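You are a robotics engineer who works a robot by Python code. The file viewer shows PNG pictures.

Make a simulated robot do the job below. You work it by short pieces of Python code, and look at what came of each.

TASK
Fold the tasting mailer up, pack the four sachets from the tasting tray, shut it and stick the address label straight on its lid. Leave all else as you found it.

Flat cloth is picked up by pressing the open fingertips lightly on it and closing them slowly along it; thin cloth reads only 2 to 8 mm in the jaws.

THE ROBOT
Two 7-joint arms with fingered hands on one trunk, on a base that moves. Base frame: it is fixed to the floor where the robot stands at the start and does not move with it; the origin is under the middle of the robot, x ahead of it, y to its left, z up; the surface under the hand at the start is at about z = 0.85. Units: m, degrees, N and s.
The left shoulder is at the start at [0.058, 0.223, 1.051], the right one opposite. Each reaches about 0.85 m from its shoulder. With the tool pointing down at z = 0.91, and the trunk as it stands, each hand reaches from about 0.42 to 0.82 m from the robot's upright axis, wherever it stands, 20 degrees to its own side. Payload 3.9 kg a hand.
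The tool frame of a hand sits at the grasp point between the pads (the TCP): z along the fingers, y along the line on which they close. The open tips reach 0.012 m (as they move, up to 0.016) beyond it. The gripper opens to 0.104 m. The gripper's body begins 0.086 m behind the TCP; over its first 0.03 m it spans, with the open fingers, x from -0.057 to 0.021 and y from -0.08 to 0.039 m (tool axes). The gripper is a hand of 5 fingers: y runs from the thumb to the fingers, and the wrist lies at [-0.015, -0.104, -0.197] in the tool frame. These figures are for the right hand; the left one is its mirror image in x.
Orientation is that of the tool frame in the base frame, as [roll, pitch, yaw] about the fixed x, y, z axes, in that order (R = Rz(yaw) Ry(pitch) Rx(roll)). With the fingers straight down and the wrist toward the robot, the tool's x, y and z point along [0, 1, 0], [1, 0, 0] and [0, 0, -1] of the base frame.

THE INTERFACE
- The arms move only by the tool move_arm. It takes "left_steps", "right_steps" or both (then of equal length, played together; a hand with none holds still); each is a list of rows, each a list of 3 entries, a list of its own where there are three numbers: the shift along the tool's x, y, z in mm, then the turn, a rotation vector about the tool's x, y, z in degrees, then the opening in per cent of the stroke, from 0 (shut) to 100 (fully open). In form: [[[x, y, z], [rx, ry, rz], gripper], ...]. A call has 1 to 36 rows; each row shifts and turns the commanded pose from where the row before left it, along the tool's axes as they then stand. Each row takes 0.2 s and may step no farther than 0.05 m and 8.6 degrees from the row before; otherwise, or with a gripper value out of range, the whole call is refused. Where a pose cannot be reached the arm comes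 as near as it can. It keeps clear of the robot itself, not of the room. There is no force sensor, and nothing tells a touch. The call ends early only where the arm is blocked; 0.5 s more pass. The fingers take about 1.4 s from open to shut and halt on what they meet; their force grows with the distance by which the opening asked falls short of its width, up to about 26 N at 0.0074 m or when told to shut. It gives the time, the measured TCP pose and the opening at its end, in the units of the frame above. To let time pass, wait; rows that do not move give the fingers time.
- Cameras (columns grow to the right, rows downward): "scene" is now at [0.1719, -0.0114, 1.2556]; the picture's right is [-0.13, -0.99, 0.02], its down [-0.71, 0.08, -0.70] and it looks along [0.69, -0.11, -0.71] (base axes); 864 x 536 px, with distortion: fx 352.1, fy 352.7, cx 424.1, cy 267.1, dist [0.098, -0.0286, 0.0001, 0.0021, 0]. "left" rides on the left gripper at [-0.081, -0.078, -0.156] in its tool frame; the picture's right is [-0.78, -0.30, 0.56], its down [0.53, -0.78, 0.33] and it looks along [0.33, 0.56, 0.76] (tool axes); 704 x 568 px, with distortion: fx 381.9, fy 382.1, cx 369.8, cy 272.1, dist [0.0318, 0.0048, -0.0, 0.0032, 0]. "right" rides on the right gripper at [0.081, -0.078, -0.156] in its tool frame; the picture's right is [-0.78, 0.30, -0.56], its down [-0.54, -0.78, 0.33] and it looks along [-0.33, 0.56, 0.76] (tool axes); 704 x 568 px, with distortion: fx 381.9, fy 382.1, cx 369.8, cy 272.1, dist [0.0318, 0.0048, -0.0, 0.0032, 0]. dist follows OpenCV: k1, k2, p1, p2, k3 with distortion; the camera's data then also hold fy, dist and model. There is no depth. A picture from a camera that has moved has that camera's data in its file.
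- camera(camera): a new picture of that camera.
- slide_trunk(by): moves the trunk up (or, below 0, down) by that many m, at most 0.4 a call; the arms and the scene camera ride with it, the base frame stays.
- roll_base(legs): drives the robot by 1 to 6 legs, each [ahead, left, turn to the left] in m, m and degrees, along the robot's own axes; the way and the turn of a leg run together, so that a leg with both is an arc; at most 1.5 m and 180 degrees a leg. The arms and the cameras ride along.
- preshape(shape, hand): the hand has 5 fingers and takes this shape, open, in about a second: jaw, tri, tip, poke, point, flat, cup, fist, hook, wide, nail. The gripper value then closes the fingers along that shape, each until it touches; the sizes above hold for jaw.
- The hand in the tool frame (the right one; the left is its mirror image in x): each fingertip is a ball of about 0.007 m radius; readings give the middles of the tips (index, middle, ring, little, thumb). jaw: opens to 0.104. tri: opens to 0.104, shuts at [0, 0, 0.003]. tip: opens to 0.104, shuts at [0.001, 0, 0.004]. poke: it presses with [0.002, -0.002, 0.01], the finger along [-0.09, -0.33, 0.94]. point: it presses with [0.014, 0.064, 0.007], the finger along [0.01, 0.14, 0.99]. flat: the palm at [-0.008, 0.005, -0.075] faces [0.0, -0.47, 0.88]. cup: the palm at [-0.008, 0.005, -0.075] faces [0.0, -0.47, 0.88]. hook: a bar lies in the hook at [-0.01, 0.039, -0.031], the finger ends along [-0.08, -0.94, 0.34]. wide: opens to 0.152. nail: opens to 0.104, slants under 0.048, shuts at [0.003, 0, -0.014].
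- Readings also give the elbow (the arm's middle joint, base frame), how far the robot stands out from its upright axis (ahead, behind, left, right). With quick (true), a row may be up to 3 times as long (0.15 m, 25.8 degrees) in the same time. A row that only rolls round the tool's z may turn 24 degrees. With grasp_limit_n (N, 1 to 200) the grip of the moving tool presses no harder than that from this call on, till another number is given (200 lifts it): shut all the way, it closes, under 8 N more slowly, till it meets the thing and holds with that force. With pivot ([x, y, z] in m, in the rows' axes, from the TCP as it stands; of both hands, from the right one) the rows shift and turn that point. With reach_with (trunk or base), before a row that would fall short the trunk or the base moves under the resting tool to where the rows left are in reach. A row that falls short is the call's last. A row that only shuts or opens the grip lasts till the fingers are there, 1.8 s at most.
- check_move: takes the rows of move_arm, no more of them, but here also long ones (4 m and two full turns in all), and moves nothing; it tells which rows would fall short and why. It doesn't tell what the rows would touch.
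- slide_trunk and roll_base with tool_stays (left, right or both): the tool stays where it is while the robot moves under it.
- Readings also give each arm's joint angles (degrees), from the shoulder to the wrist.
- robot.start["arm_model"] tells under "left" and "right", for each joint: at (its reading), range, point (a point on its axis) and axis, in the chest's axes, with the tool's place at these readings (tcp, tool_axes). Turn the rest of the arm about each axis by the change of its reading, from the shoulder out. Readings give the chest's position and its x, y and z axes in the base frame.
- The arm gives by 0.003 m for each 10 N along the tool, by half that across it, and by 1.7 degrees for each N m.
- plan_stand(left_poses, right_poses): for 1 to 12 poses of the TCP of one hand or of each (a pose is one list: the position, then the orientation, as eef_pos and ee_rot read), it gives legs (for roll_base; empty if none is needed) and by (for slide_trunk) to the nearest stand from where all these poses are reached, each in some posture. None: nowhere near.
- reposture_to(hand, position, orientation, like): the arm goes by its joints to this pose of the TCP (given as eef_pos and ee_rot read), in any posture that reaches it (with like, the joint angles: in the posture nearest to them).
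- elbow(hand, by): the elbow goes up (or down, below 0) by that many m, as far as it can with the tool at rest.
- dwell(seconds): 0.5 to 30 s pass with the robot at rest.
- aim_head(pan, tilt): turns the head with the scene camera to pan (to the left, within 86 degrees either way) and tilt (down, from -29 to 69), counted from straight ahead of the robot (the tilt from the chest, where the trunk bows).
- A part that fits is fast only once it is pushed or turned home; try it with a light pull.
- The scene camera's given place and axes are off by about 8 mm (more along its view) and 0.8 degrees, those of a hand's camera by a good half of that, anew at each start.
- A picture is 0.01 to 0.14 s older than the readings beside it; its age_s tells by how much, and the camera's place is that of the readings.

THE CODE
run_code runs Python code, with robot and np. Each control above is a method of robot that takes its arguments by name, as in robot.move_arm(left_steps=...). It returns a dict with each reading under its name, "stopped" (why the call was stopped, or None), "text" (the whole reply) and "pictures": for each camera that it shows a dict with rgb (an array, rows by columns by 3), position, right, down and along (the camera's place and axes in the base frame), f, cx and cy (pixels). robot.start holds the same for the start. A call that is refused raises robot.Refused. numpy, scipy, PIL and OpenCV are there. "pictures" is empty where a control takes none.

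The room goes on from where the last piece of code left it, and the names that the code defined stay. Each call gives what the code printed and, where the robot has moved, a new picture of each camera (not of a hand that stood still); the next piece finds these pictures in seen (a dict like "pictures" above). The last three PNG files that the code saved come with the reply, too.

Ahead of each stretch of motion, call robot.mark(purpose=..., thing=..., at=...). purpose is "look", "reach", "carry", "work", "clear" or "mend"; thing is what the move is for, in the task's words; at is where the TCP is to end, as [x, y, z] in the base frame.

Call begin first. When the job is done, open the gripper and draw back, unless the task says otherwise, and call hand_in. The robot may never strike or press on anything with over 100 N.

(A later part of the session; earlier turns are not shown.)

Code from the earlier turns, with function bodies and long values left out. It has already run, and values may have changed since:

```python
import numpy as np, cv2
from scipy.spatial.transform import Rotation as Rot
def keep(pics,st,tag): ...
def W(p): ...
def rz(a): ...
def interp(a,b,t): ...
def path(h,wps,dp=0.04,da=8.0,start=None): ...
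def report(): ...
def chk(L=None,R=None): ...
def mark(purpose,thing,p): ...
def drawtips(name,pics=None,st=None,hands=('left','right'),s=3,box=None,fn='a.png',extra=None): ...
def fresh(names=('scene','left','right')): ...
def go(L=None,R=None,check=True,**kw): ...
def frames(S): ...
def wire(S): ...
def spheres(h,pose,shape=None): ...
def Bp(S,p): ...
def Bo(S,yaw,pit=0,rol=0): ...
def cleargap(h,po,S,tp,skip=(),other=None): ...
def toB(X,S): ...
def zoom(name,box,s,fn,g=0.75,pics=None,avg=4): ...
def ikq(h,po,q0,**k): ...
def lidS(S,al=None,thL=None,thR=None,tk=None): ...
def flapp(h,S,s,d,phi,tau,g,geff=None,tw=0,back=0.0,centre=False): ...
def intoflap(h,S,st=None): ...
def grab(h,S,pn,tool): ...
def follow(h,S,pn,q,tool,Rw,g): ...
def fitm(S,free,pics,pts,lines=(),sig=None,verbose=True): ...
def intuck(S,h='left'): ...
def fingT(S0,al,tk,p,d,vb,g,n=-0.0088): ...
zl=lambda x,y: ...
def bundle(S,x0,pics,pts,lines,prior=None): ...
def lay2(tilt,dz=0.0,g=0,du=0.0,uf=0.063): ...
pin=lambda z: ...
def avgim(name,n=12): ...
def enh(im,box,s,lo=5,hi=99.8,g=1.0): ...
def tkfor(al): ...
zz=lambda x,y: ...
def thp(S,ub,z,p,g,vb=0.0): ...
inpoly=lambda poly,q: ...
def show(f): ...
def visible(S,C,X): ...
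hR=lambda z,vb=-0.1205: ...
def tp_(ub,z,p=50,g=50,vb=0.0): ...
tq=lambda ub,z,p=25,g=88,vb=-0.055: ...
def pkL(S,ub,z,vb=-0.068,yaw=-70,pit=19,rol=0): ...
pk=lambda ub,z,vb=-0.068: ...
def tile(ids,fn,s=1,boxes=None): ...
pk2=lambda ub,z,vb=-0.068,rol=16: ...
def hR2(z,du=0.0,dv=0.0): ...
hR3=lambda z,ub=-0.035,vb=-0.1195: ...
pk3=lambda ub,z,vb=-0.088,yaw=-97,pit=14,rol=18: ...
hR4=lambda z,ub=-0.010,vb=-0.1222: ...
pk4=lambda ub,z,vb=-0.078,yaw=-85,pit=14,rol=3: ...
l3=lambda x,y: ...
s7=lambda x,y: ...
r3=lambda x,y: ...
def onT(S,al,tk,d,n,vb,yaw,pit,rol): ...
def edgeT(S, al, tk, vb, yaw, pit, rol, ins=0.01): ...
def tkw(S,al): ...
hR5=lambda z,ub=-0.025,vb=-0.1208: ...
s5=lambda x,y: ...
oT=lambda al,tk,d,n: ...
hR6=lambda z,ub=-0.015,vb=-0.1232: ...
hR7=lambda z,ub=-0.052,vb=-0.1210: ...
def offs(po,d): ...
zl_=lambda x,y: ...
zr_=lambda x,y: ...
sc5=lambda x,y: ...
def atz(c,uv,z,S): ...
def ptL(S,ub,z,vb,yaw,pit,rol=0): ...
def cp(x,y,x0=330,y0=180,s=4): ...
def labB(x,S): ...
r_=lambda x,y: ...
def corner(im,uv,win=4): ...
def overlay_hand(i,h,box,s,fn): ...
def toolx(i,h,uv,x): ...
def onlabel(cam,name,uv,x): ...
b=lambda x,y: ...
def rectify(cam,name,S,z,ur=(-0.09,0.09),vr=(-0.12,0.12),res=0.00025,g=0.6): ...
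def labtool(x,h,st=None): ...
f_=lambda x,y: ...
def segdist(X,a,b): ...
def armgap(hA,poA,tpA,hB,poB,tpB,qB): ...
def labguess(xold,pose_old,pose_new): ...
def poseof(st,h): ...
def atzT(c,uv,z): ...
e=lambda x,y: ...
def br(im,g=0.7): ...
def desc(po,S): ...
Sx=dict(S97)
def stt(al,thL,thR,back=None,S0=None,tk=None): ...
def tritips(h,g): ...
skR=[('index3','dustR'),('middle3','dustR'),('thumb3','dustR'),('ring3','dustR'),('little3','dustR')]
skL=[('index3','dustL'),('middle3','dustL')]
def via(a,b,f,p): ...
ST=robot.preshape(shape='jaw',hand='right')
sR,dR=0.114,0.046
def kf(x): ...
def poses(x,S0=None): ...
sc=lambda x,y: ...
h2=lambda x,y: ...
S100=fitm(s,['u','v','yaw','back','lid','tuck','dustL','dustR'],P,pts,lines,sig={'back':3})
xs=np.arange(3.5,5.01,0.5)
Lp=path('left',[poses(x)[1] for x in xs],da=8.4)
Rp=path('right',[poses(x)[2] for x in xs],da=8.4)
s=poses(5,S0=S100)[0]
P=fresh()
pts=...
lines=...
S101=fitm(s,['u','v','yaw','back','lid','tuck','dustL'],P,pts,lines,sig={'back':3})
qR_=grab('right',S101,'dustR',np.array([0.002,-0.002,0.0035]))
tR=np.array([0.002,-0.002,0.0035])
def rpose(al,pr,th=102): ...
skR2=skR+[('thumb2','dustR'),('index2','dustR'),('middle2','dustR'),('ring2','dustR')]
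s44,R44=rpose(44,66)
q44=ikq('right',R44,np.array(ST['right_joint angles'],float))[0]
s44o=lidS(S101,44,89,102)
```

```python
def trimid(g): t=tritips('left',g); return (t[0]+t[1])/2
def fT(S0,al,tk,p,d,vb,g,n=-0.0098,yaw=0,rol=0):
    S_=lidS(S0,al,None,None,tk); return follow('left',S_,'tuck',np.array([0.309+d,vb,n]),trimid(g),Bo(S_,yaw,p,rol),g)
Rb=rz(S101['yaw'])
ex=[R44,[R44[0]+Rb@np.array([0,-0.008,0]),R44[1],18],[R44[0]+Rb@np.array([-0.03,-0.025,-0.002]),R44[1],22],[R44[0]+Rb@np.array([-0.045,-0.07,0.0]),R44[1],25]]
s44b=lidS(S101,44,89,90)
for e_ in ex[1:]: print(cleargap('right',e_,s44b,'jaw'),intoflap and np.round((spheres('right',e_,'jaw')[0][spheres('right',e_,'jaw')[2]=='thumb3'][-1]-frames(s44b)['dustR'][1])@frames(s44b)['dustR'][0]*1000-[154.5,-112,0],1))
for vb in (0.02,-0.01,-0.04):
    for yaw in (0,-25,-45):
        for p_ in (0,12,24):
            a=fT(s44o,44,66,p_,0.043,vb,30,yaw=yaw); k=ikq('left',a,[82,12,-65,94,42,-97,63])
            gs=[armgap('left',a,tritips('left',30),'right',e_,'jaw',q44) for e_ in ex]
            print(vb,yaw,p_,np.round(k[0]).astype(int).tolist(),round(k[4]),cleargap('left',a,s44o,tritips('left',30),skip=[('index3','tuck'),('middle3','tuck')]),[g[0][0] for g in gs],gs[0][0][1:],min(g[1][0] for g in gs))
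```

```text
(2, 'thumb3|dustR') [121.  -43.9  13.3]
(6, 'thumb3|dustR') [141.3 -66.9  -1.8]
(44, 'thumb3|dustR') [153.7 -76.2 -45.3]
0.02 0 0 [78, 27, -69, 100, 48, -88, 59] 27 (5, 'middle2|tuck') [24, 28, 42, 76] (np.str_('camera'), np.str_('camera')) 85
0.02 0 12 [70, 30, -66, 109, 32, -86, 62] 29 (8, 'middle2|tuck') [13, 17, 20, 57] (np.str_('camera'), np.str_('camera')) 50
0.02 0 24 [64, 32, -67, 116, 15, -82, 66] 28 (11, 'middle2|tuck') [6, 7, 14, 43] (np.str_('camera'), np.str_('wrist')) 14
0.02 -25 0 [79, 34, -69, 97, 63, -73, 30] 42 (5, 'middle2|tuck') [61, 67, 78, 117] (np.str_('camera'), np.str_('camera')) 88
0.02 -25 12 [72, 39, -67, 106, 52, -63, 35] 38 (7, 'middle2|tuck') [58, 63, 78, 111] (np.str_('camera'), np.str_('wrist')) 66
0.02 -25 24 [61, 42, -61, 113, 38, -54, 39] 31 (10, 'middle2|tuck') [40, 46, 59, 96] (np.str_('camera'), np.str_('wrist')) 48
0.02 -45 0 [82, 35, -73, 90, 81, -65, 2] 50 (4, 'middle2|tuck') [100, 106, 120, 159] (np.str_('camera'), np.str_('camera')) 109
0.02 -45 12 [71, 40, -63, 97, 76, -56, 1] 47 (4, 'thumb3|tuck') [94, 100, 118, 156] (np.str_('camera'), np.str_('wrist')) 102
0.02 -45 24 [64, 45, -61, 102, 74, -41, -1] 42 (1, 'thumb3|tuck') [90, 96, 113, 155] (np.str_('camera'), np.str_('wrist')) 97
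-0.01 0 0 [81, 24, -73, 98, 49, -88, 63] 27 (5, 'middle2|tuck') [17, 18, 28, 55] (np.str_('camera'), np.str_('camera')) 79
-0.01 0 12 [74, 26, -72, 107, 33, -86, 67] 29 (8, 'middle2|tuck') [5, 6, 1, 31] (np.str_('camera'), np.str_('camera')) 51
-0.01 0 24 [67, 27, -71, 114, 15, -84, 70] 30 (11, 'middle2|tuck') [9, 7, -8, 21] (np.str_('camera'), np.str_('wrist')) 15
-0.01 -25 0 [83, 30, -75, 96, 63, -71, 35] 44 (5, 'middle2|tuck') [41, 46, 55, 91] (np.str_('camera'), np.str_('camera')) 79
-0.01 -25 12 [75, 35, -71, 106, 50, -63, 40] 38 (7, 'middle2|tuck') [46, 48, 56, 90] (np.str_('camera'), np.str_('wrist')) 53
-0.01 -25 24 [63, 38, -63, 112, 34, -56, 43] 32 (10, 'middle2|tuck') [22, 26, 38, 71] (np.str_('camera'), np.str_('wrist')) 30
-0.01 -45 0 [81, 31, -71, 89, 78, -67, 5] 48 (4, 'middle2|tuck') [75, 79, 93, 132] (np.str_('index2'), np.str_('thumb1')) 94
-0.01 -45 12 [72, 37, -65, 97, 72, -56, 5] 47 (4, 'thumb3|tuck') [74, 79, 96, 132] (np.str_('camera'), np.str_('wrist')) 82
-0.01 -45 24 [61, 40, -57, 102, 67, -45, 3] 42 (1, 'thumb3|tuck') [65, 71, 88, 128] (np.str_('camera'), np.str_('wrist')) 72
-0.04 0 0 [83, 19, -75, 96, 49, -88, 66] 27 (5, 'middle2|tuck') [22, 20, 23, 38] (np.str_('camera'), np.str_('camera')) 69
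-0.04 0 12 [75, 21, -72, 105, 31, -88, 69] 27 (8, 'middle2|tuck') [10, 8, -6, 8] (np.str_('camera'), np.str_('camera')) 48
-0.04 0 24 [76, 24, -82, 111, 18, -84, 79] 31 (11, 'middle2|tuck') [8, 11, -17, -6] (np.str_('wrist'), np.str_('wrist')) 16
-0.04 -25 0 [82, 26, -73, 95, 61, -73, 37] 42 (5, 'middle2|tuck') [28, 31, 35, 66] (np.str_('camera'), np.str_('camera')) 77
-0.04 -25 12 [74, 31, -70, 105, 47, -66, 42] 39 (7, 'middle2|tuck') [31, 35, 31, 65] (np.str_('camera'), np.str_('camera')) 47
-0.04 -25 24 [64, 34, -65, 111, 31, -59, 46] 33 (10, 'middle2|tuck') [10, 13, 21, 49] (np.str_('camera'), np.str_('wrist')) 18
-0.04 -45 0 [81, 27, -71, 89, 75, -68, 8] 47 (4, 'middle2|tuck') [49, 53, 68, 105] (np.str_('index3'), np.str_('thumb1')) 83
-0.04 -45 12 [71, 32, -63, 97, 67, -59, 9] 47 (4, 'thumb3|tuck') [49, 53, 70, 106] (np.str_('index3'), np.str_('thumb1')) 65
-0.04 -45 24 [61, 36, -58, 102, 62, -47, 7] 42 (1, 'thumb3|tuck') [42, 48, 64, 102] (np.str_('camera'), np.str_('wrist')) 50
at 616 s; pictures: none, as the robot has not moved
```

```python
sa,Ra=rpose(33,59,103); sb,Rb_=rpose(39,63); 
La=flapp('left',lidS(S101,33,103,103),0.108,0.045,74,55,26); Lb=flapp('left',lidS(S101,39,102,102),0.108,0.045,78,55,26); L44=flapp('left',lidS(S101,44,100,102),0.108,0.045,81,55,26)
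hold=fT(s44o,44,66,10,0.043,-0.03,30,yaw=-28)
def sh(po,d,g=None): return [po[0]+Rb@np.array(d),po[1],po[2] if g is None else g]
e1=sh(L44,[-0.006,0.014,0]); e2=sh(L44,[-0.022,0.045,0.0]); e3=interp(sh(L44,[-0.04,0.075,0.012]),hold,0.0)
e3[1]=interp(L44,hold,0.12)[1]
e4=via(L44,hold,0.5,Bp(S101,[-0.10,0.15,0.205])); e5=via(L44,hold,0.85,Bp(S101,[-0.095,0.04,0.215])); e6=sh(hold,[0,0,0.018])
print(np.degrees(Rot.from_matrix(L44[1].T@hold[1]).magnitude()))
Lp1=path('left',[La,Lb,L44]); Rp1=path('right',[Ra,Rb_,R44]); print(len(Lp1),len(Rp1))
Lp2=path('left',[e1,e2,e3,e4,e5,e6+[2]],start=L44); q=np.array(ST['left_joint angles'],float)
for i,a in enumerate(Lp2):
    k=ikq('left',a,q); q=k[0]
    print(i,desc(a,S101)[:22],np.round(q).astype(int).tolist(),round(k[2][2],2),cleargap('left',a,s44o,tritips('left',a[2])),armgap('left',a,tritips('left',a[2]),'right',R44,'jaw',q44)[0])
chk(L=Lp1+Lp2,R=Rp1)
```

```text
116.7127340174908
3 3
0 p [-45, 119, 135] x [- [34, 39, -31, 102, 41, -52, 121] 0.15 (4, 'middle3|dustL') (169, np.str_('wrist'), np.str_('wrist'))
1 p [-61, 150, 135] x [- [27, 38, -20, 104, 45, -55, 113] 0.13 (27, 'thumb3|dustL') (199, np.str_('wrist'), np.str_('wrist'))
2 p [-70, 165, 141] x [- [25, 38, -15, 104, 49, -57, 101] 0.13 (39, 'thumb3|tuck') (211, np.str_('thumb3'), np.str_('wrist'))
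3 p [-79, 180, 147] x [- [26, 42, -16, 104, 54, -56, 93] 0.14 (54, 'thumb3|tuck') (217, np.str_('thumb3'), np.str_('wrist'))
4 p [-82, 175, 157] x [- [29, 46, -20, 104, 57, -55, 89] 0.16 (50, 'thumb3|tuck') (209, np.str_('thumb3'), np.str_('wrist'))
5 p [-86, 170, 167] x [- [34, 50, -26, 105, 60, -53, 85] 0.19 (48, 'thumb3|tuck') (202, np.str_('thumb3'), np.str_('wrist'))
6 p [-89, 165, 176] x [- [39, 53, -32, 105, 62, -52, 81] 0.21 (47, 'thumb3|tuck') (195, np.str_('thumb3'), np.str_('wrist'))
7 p [-93, 160, 186] x [- [43, 55, -36, 106, 64, -52, 75] 0.22 (47, 'index3|tuck') (189, np.str_('thumb3'), np.str_('wrist'))
8 p [-96, 155, 195] x [- [48, 56, -40, 106, 66, -53, 70] 0.24 (45, 'index3|tuck') (184, np.str_('thumb3'), np.str_('wrist'))
9 p [-100, 150, 205] x [ [53, 57, -43, 106, 68, -54, 64] 0.25 (45, 'index3|tuck') (179, np.str_('thumb3'), np.str_('wrist'))
10 p [-99, 132, 207] x [- [60, 57, -51, 107, 68, -53, 62] 0.27 (34, 'index3|tuck') (164, np.str_('thumb3'), np.str_('wrist'))
11 p [-98, 113, 208] x [- [65, 55, -57, 107, 67, -53, 60] 0.28 (24, 'middle3|tuck') (151, np.str_('thumb3'), np.str_('wrist'))
12 p [-98, 95, 210] x [0. [69, 53, -61, 107, 65, -55, 57] 0.29 (24, 'middle3|tuck') (138, np.str_('thumb3'), np.str_('wrist'))
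13 p [-97, 77, 212] x [0. [72, 50, -64, 107, 64, -56, 53] 0.3 (26, 'middle3|tuck') (126, np.str_('thumb3'), np.str_('wrist'))
14 p [-96, 58, 213] x [0. [75, 47, -67, 107, 63, -58, 50] 0.3 (28, 'middle3|tuck') (114, np.str_('thumb3'), np.str_('wrist'))
15 p [-95, 40, 215] x [0. [78, 44, -69, 106, 62, -59, 47] 0.31 (30, 'middle3|tuck') (104, np.str_('thumb3'), np.str_('wrist'))
16 p [-93, 20, 210] x [0. [80, 40, -71, 105, 60, -61, 44] 0.31 (25, 'middle3|tuck') (89, np.str_('camera'), np.str_('camera'))
17 p [-91, 0, 204] x [0.4 [81, 37, -73, 104, 58, -62, 42] 0.32 (20, 'middle3|tuck') (69, np.str_('camera'), np.str_('camera'))
18 p [-89, -19, 199] x [0 [82, 33, -75, 103, 57, -63, 39] 0.32 (15, 'middle3|tuck') (51, np.str_('camera'), np.str_('camera'))
every row is in reach
left fingertips at the last pose, as now bent (base frame): [[0.363, -0.535, 1.048], [0.381, -0.535, 1.049], [0.4, -0.5, 1.102], [0.412, -0.499, 1.108], [0.376, -0.494, 1.042]]
right fingertips at the last pose, as now bent (base frame): [[0.313, -0.609, 0.982], [0.313, -0.603, 0.964], [0.312, -0.591, 0.952], [0.306, -0.578, 0.941], [0.323, -0.599, 0.98]]
at 616 s; pictures: scene
```

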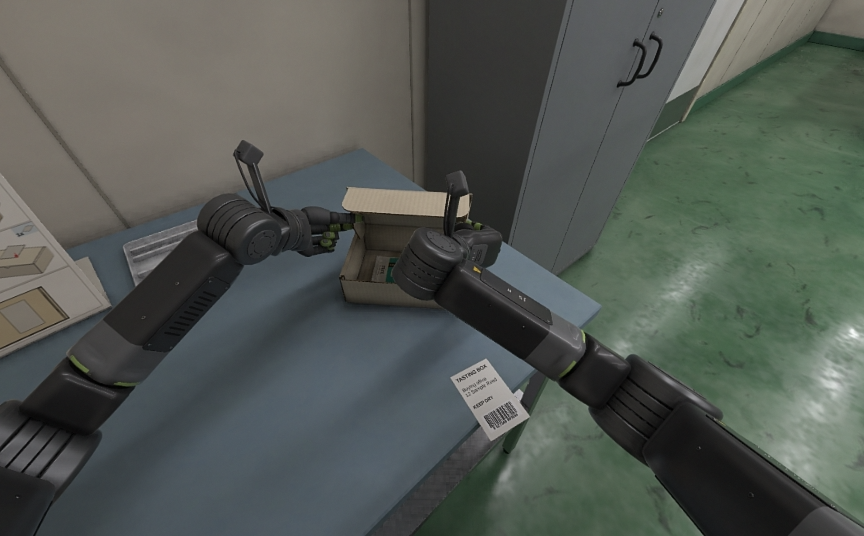

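```python
mark('work','tasting mailer',R44[0])
go(L=Lp1,R=Rp1,quiet=True,grasp_limit_n=15)
report()
print(intoflap('right',s44),intoflap('left',s44))
P=fresh(); keep(P,ST,'lid2 44')
drawtips('left',pics=P,s=2,fn='a.png',extra=wire(s44))
drawtips('scene',pics=P,s=5,box=(310,120,570,330),fn='c.png',extra=wire(s44))
```

```text
left tri p [ 0.1441 -0.4925  0.1354] err mm [-1.3 -0.2  0.1] rot [-0.4 -0.1 -0.3] w 0.0261 elbow [ 0.01 -0.01  0.16] q [36.9, 39.6, -37.0, 102.4, 38.7, -51.0, 127.3]
   tips tool [[-9.4, 20.9, 4.6], [9.4, 21.0, 4.1], [25.9, -7.3, -54.7], [36.6, -8.3, -61.6], [0.5, -21.0, 3.6]]
   tips bench [[165.5, -500.0, 129.8], [155.6, -493.7, 115.1], [134.4, -432.3, 132.8], [129.1, -422.4, 126.7], [125.8, -495.5, 146.0]]
right jaw p [-0.0041 -0.643   0.1281] err mm [0.9 0.1 0.7] rot [-0.5  0.1 -0.1] w 0.0004 elbow [-0.39 -0.57  0.12] q [41.9, 10.1, -58.1, 96.9, -25.9, -97.0, 165.8]
   tips tool [[6.3, 4.4, 3.4], [-12.0, 7.4, 3.5], [-27.6, 3.6, -1.0], [-43.0, 2.9, -12.2], [0.4, -8.8, 3.7]]
   tips bench [[-2.8, -650.6, 131.6], [-6.3, -645.9, 114.0], [-9.8, -634.7, 102.1], [-20.6, -623.2, 91.5], [3.6, -637.7, 129.9]]
[[115.2, 37.2, -7.1], [106.5, 53.3, -9.8], [105.3, 69.9, -8.1], [108.6, 88.2, -12.0], [117.3, 44.6, 5.2]] [[109.7, 33.7, -9.2], [107.1, 52.3, -9.9], [160.9, 76.9, -41.8], [164.0, 88.2, -47.0], [142.6, 49.1, 14.1]]
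at 617 s; pictures: scene, right, left, a.png, c.png
```

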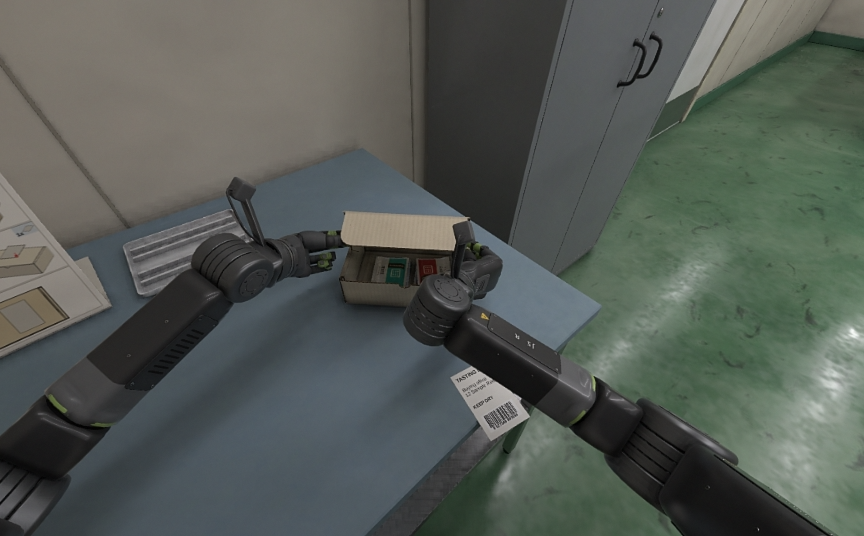

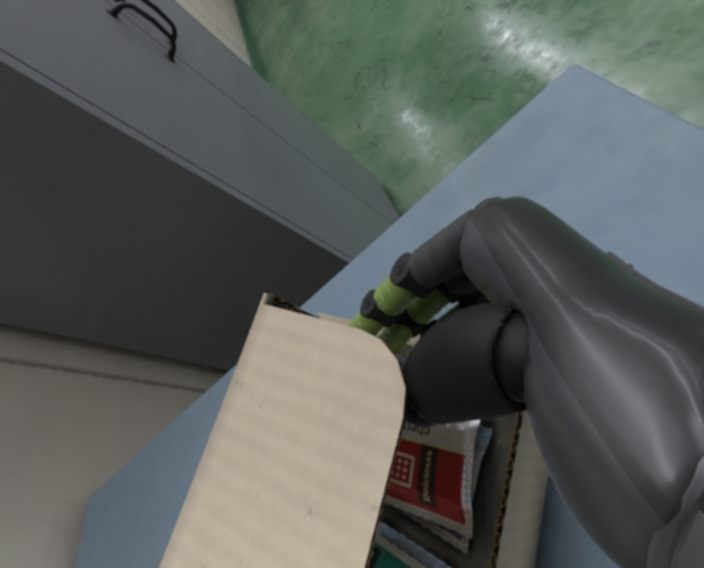

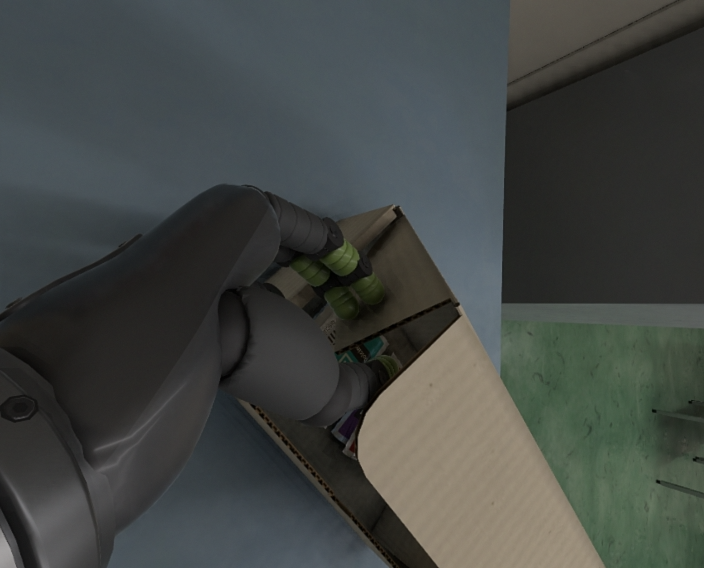

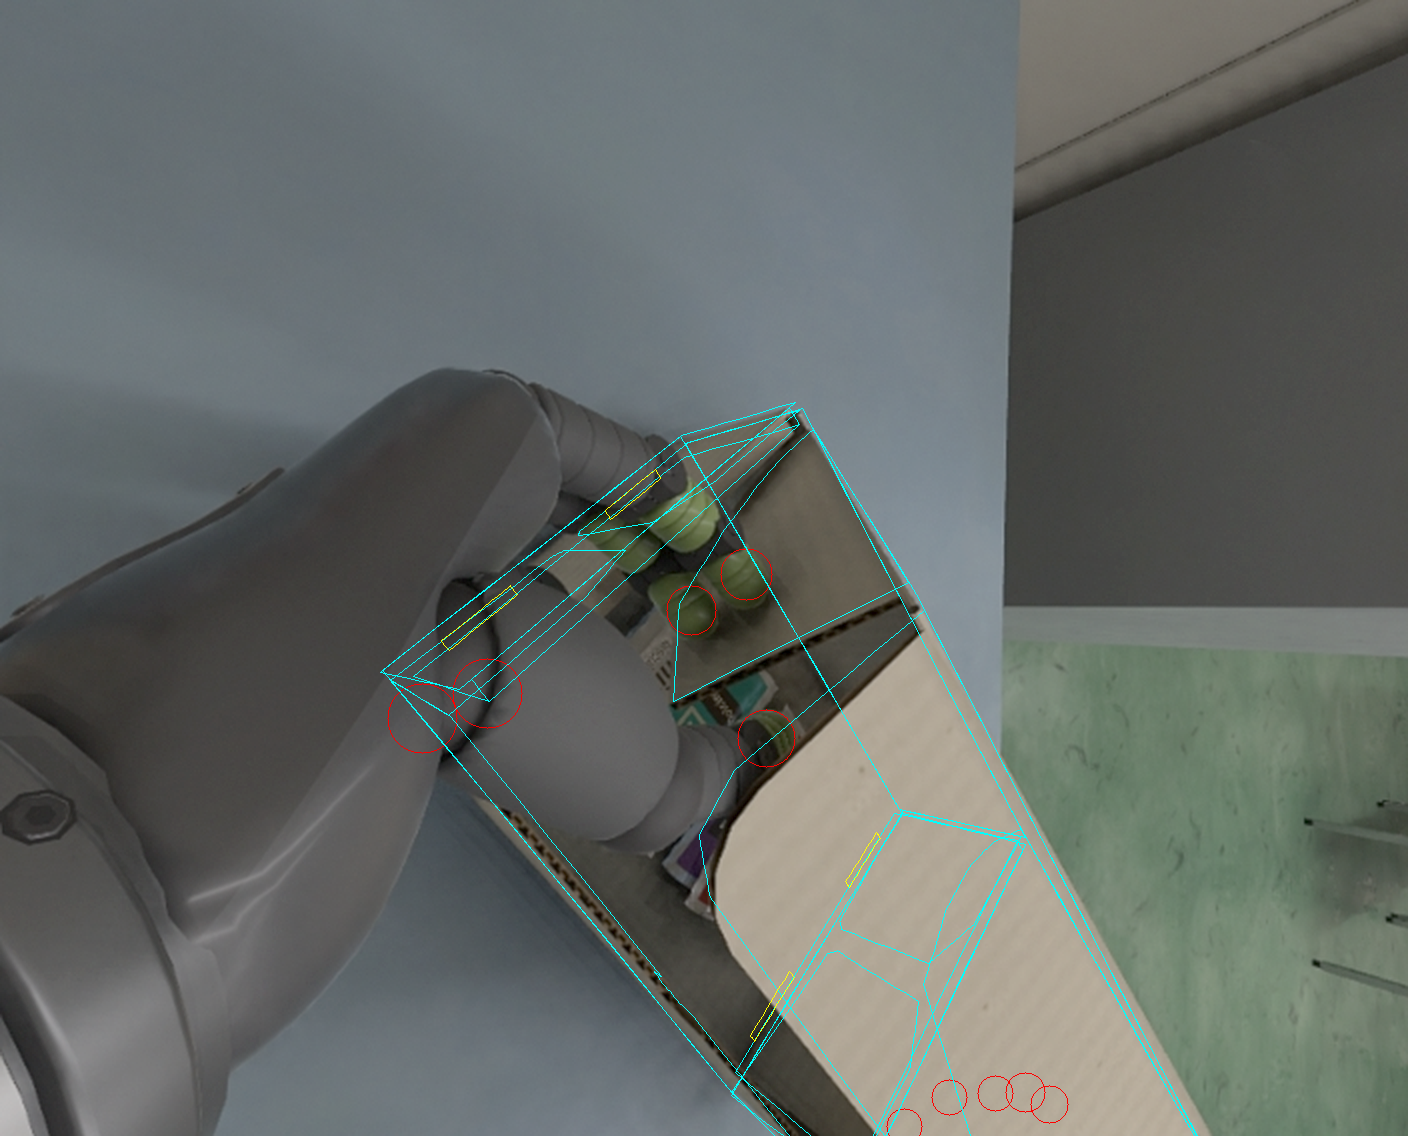

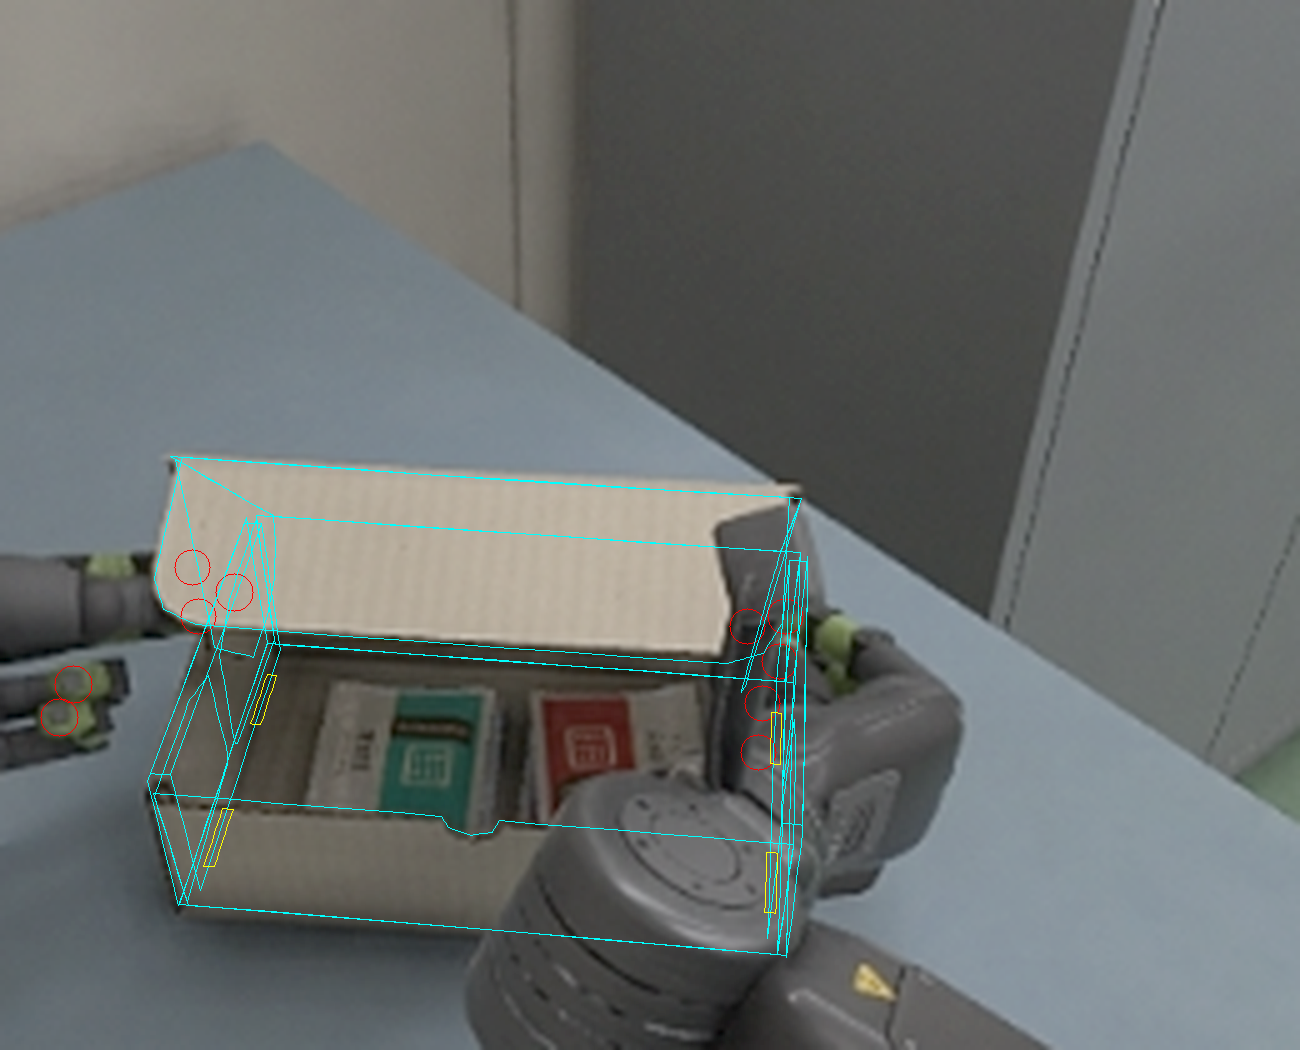

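```python
mark('reach','tasting mailer',hold[0])
Lp2=path('left',[e1,e2,e3,e4,e5,e6+[2]])
go(L=Lp2,quiet=True)
report()
P=fresh(); keep(P,ST,'over tuck2')
drawtips('left',pics=P,s=2,fn='a.png',extra=wire(s44o))
drawtips('right',pics=P,s=2,fn='b.png',extra=wire(s44o))
drawtips('scene',pics=P,s=5,box=(310,120,570,330),fn='c.png',extra=wire(s44o))
```

```text
left tri p [ 0.02   -0.5425  0.1981] err mm [ 0.1 -1.6 -0.5] rot [ 0.1 -0.2 -0.2] w 0.0285 elbow [ 0.07 -0.13  0.28] q [73.5, 30.2, -63.8, 103.1, 52.8, -70.0, 33.8]
   tips tool [[-9.0, 22.1, 4.2], [9.2, 22.2, 3.7], [25.9, -7.3, -54.7], [36.6, -8.3, -61.6], [-0.4, -23.1, 3.6]]
   tips bench [[17.3, -566.6, 197.8], [34.9, -561.7, 198.2], [40.7, -519.6, 250.6], [50.4, -514.6, 257.2], [13.6, -521.3, 190.6]]
right jaw p [-0.0041 -0.6441  0.1285] err mm [ 0.9 -1.   1.1] rot [-0.4 -0.2 -0.1] w 0.0004 elbow [-0.4  -0.57  0.12] q [41.9, 10.1, -58.1, 97.1, -25.8, -97.1, 165.6]
   tips tool [[6.3, 4.4, 3.4], [-9.7, 6.1, 4.1], [-27.6, 3.6, -1.0], [-43.0, 2.9, -12.2], [1.1, -9.3, 3.0]]
   tips bench [[-2.8, -651.6, 132.0], [-4.9, -647.1, 116.7], [-9.9, -635.8, 102.6], [-20.8, -624.2, 92.0], [3.4, -638.4, 131.3]]
at 622 s; pictures: scene, left, a.png, b.png, c.png
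```

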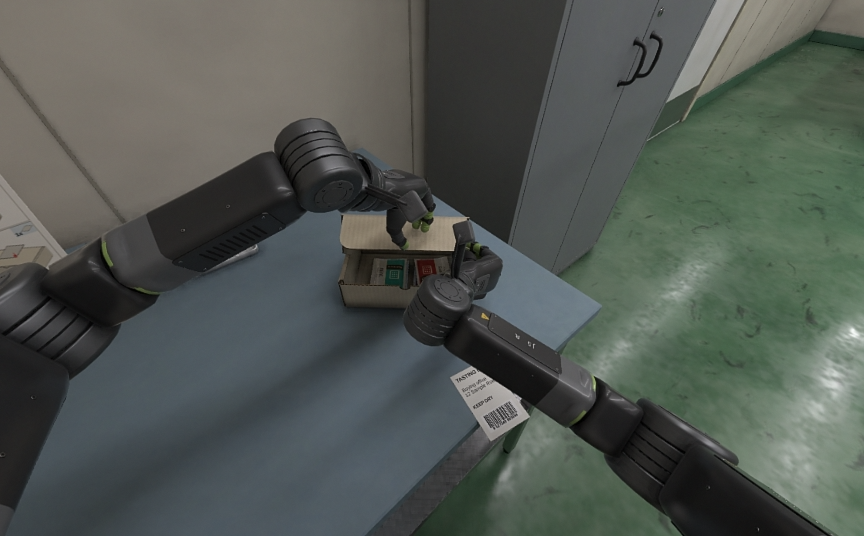

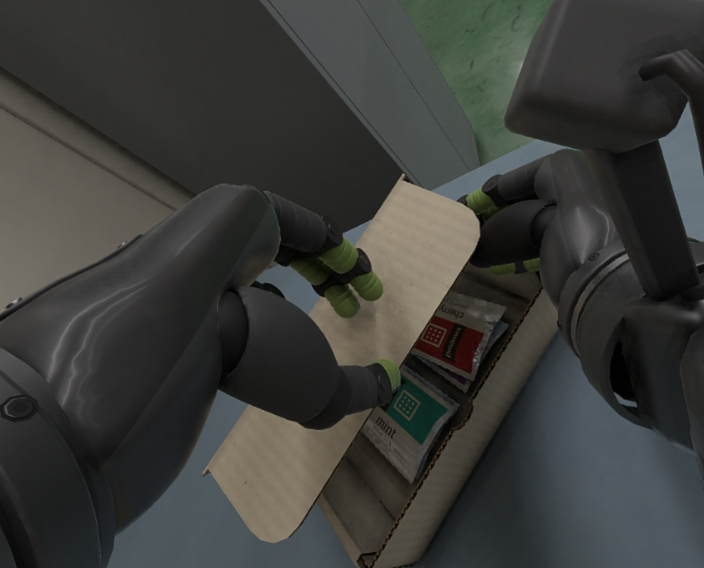

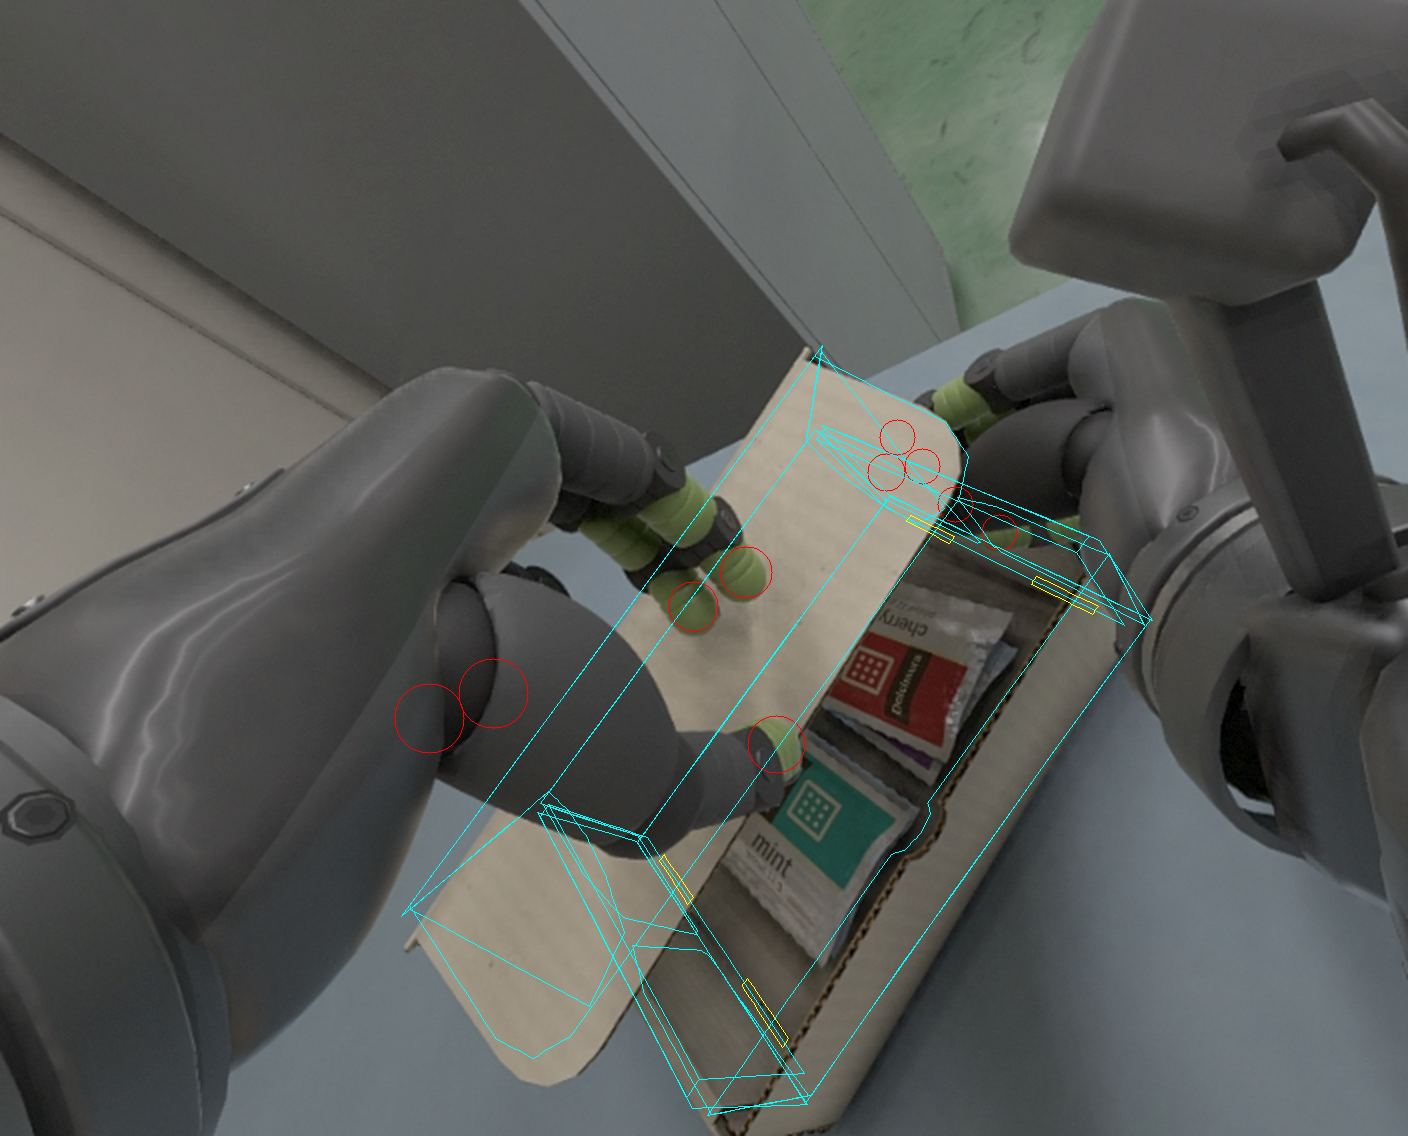

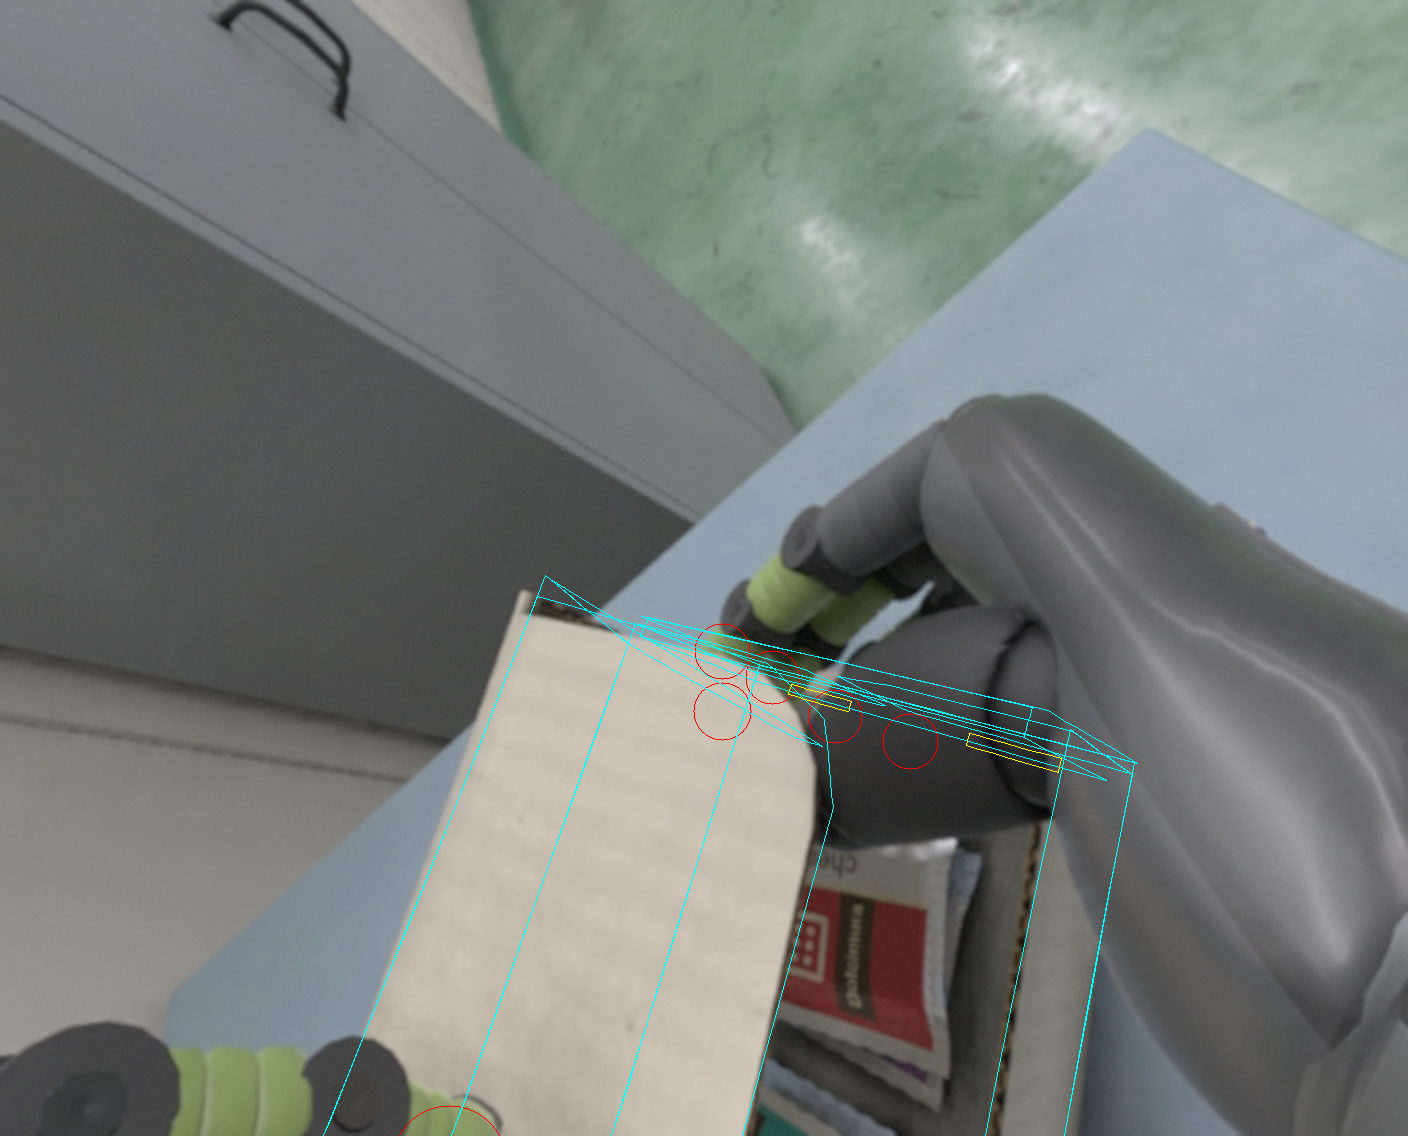

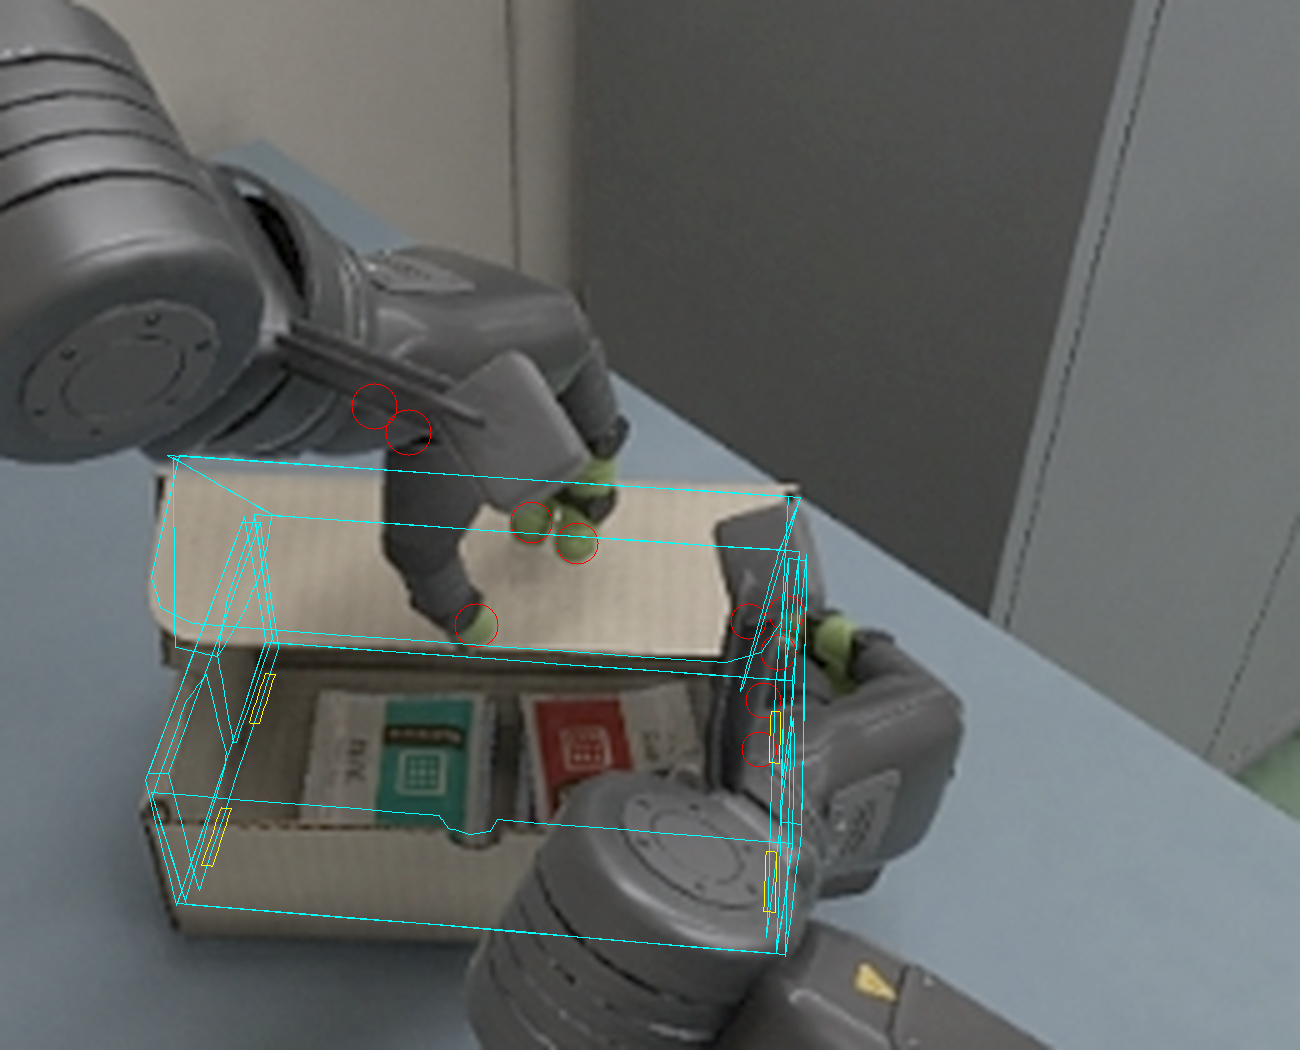

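```python
pts=[('scene','front',[-0.1546,0.1205,-0.0014],sc(148,825)),('scene','base',[-0.0797,0.1243,-0.0028],sc(180,932)),
('scene','lid',[0.309,0.112,-0.002],sc(158,470)),('scene','lid',[0.309,-0.112,-0.002],sc(797,487)),
('left','lid',[0.309,0.112,-0.0014],h2(407,948)),('left','lid',[0.309,-0.112,-0.0014],h2(806,350)),
('right','lid',[0.309,-0.112,-0.0014],h2(523,594)),('left','front',[-0.144,0,-0.0014],h2(935,848))]
lines=[('left','front',[-0.1546,-0.1205,-0.0014],[-0.1546,0.1205,-0.0014],h2(750,1125)),('left','front',[-0.1546,-0.1205,-0.0014],[-0.1546,0.1205,-0.0014],h2(1060,622)),
('right','front',[-0.1546,-0.1205,-0.0014],[-0.1546,0.1205,-0.0014],h2(1034,850)),('right','front',[-0.1546,-0.1205,-0.0014],[-0.1546,0.1205,-0.0014],h2(1002,1120)),('scene','front',[-0.1546,-0.1205,-0.0014],[-0.1546,0.1205,-0.0014],sc(400,828)),
('left','tuck',[0.376,-0.09,-0.0014],[0.376,0.09,-0.0014],h2(660,940)),('left','tuck',[0.376,-0.09,-0.0014],[0.376,0.09,-0.0014],h2(880,608)),('right','tuck',[0.376,-0.09,-0.0014],[0.376,0.09,-0.0014],h2(778,1000)),('scene','tuck',[0.376,-0.09,-0.0014],[0.376,0.09,-0.0014],sc(300,652)),('scene','tuck',[0.376,-0.09,-0.0014],[0.376,0.09,-0.0014],sc(680,658)),
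('left','base',[-0.0797,-0.12,-0.0028],[-0.0797,0.12,-0.0028],h2(845,1112))]
S102=fitm(s44o,['u','v','yaw','back','lid','tuck','front'],P,pts,lines,sig={'back':3,'front':3})
print(np.round(toB(W([S102['u'],S102['v'],0]),S101)*1000,1),S102['lid']+S102['back']-90,intoflap('right',S102),intuck(S102))
zoom('scene',(325,200,405,320),10,'a.png')
drawtips('left',pics=P,s=2,fn='b.png',extra=wire(S102))
```

```text
[-0.1, -0.6, -1.1, 0.2, -0.7, 0.3, -1.0, -0.4, -0.8, 0.1, -0.4, 0.4, 1.3, -3.2, 0.2, -4.7, -0.1, -1.9, 2.4, 0.6, -0.1, 3.9, 0.0, -1.1, -0.4, 0.1, -1.4]
{'u': (0.0959, 1.3), 'v': (-0.5867, 1.1), 'yaw': (-42.4, 0.3), 'back': (85.9, 1.9), 'lid': (48.9, 2.2), 'tuck': (65.7, 2.4), 'front': (84.4, 1.2)}
[-3.8  4.4  0. ] 44.86385811918419 [[120.9, 39.2, -10.9], [113.4, 53.3, -11.9], [111.4, 72.0, -10.8], [115.0, 90.5, -13.5], [123.5, 45.6, 2.0]] [[39.8, -38.1, -29.3], [30.6, -22.7, -26.3], [34.8, 12.3, -83.8], [28.9, 22.6, -88.6], [73.5, -7.2, -34.2]]
at 622 s; pictures: a.png, b.png
```

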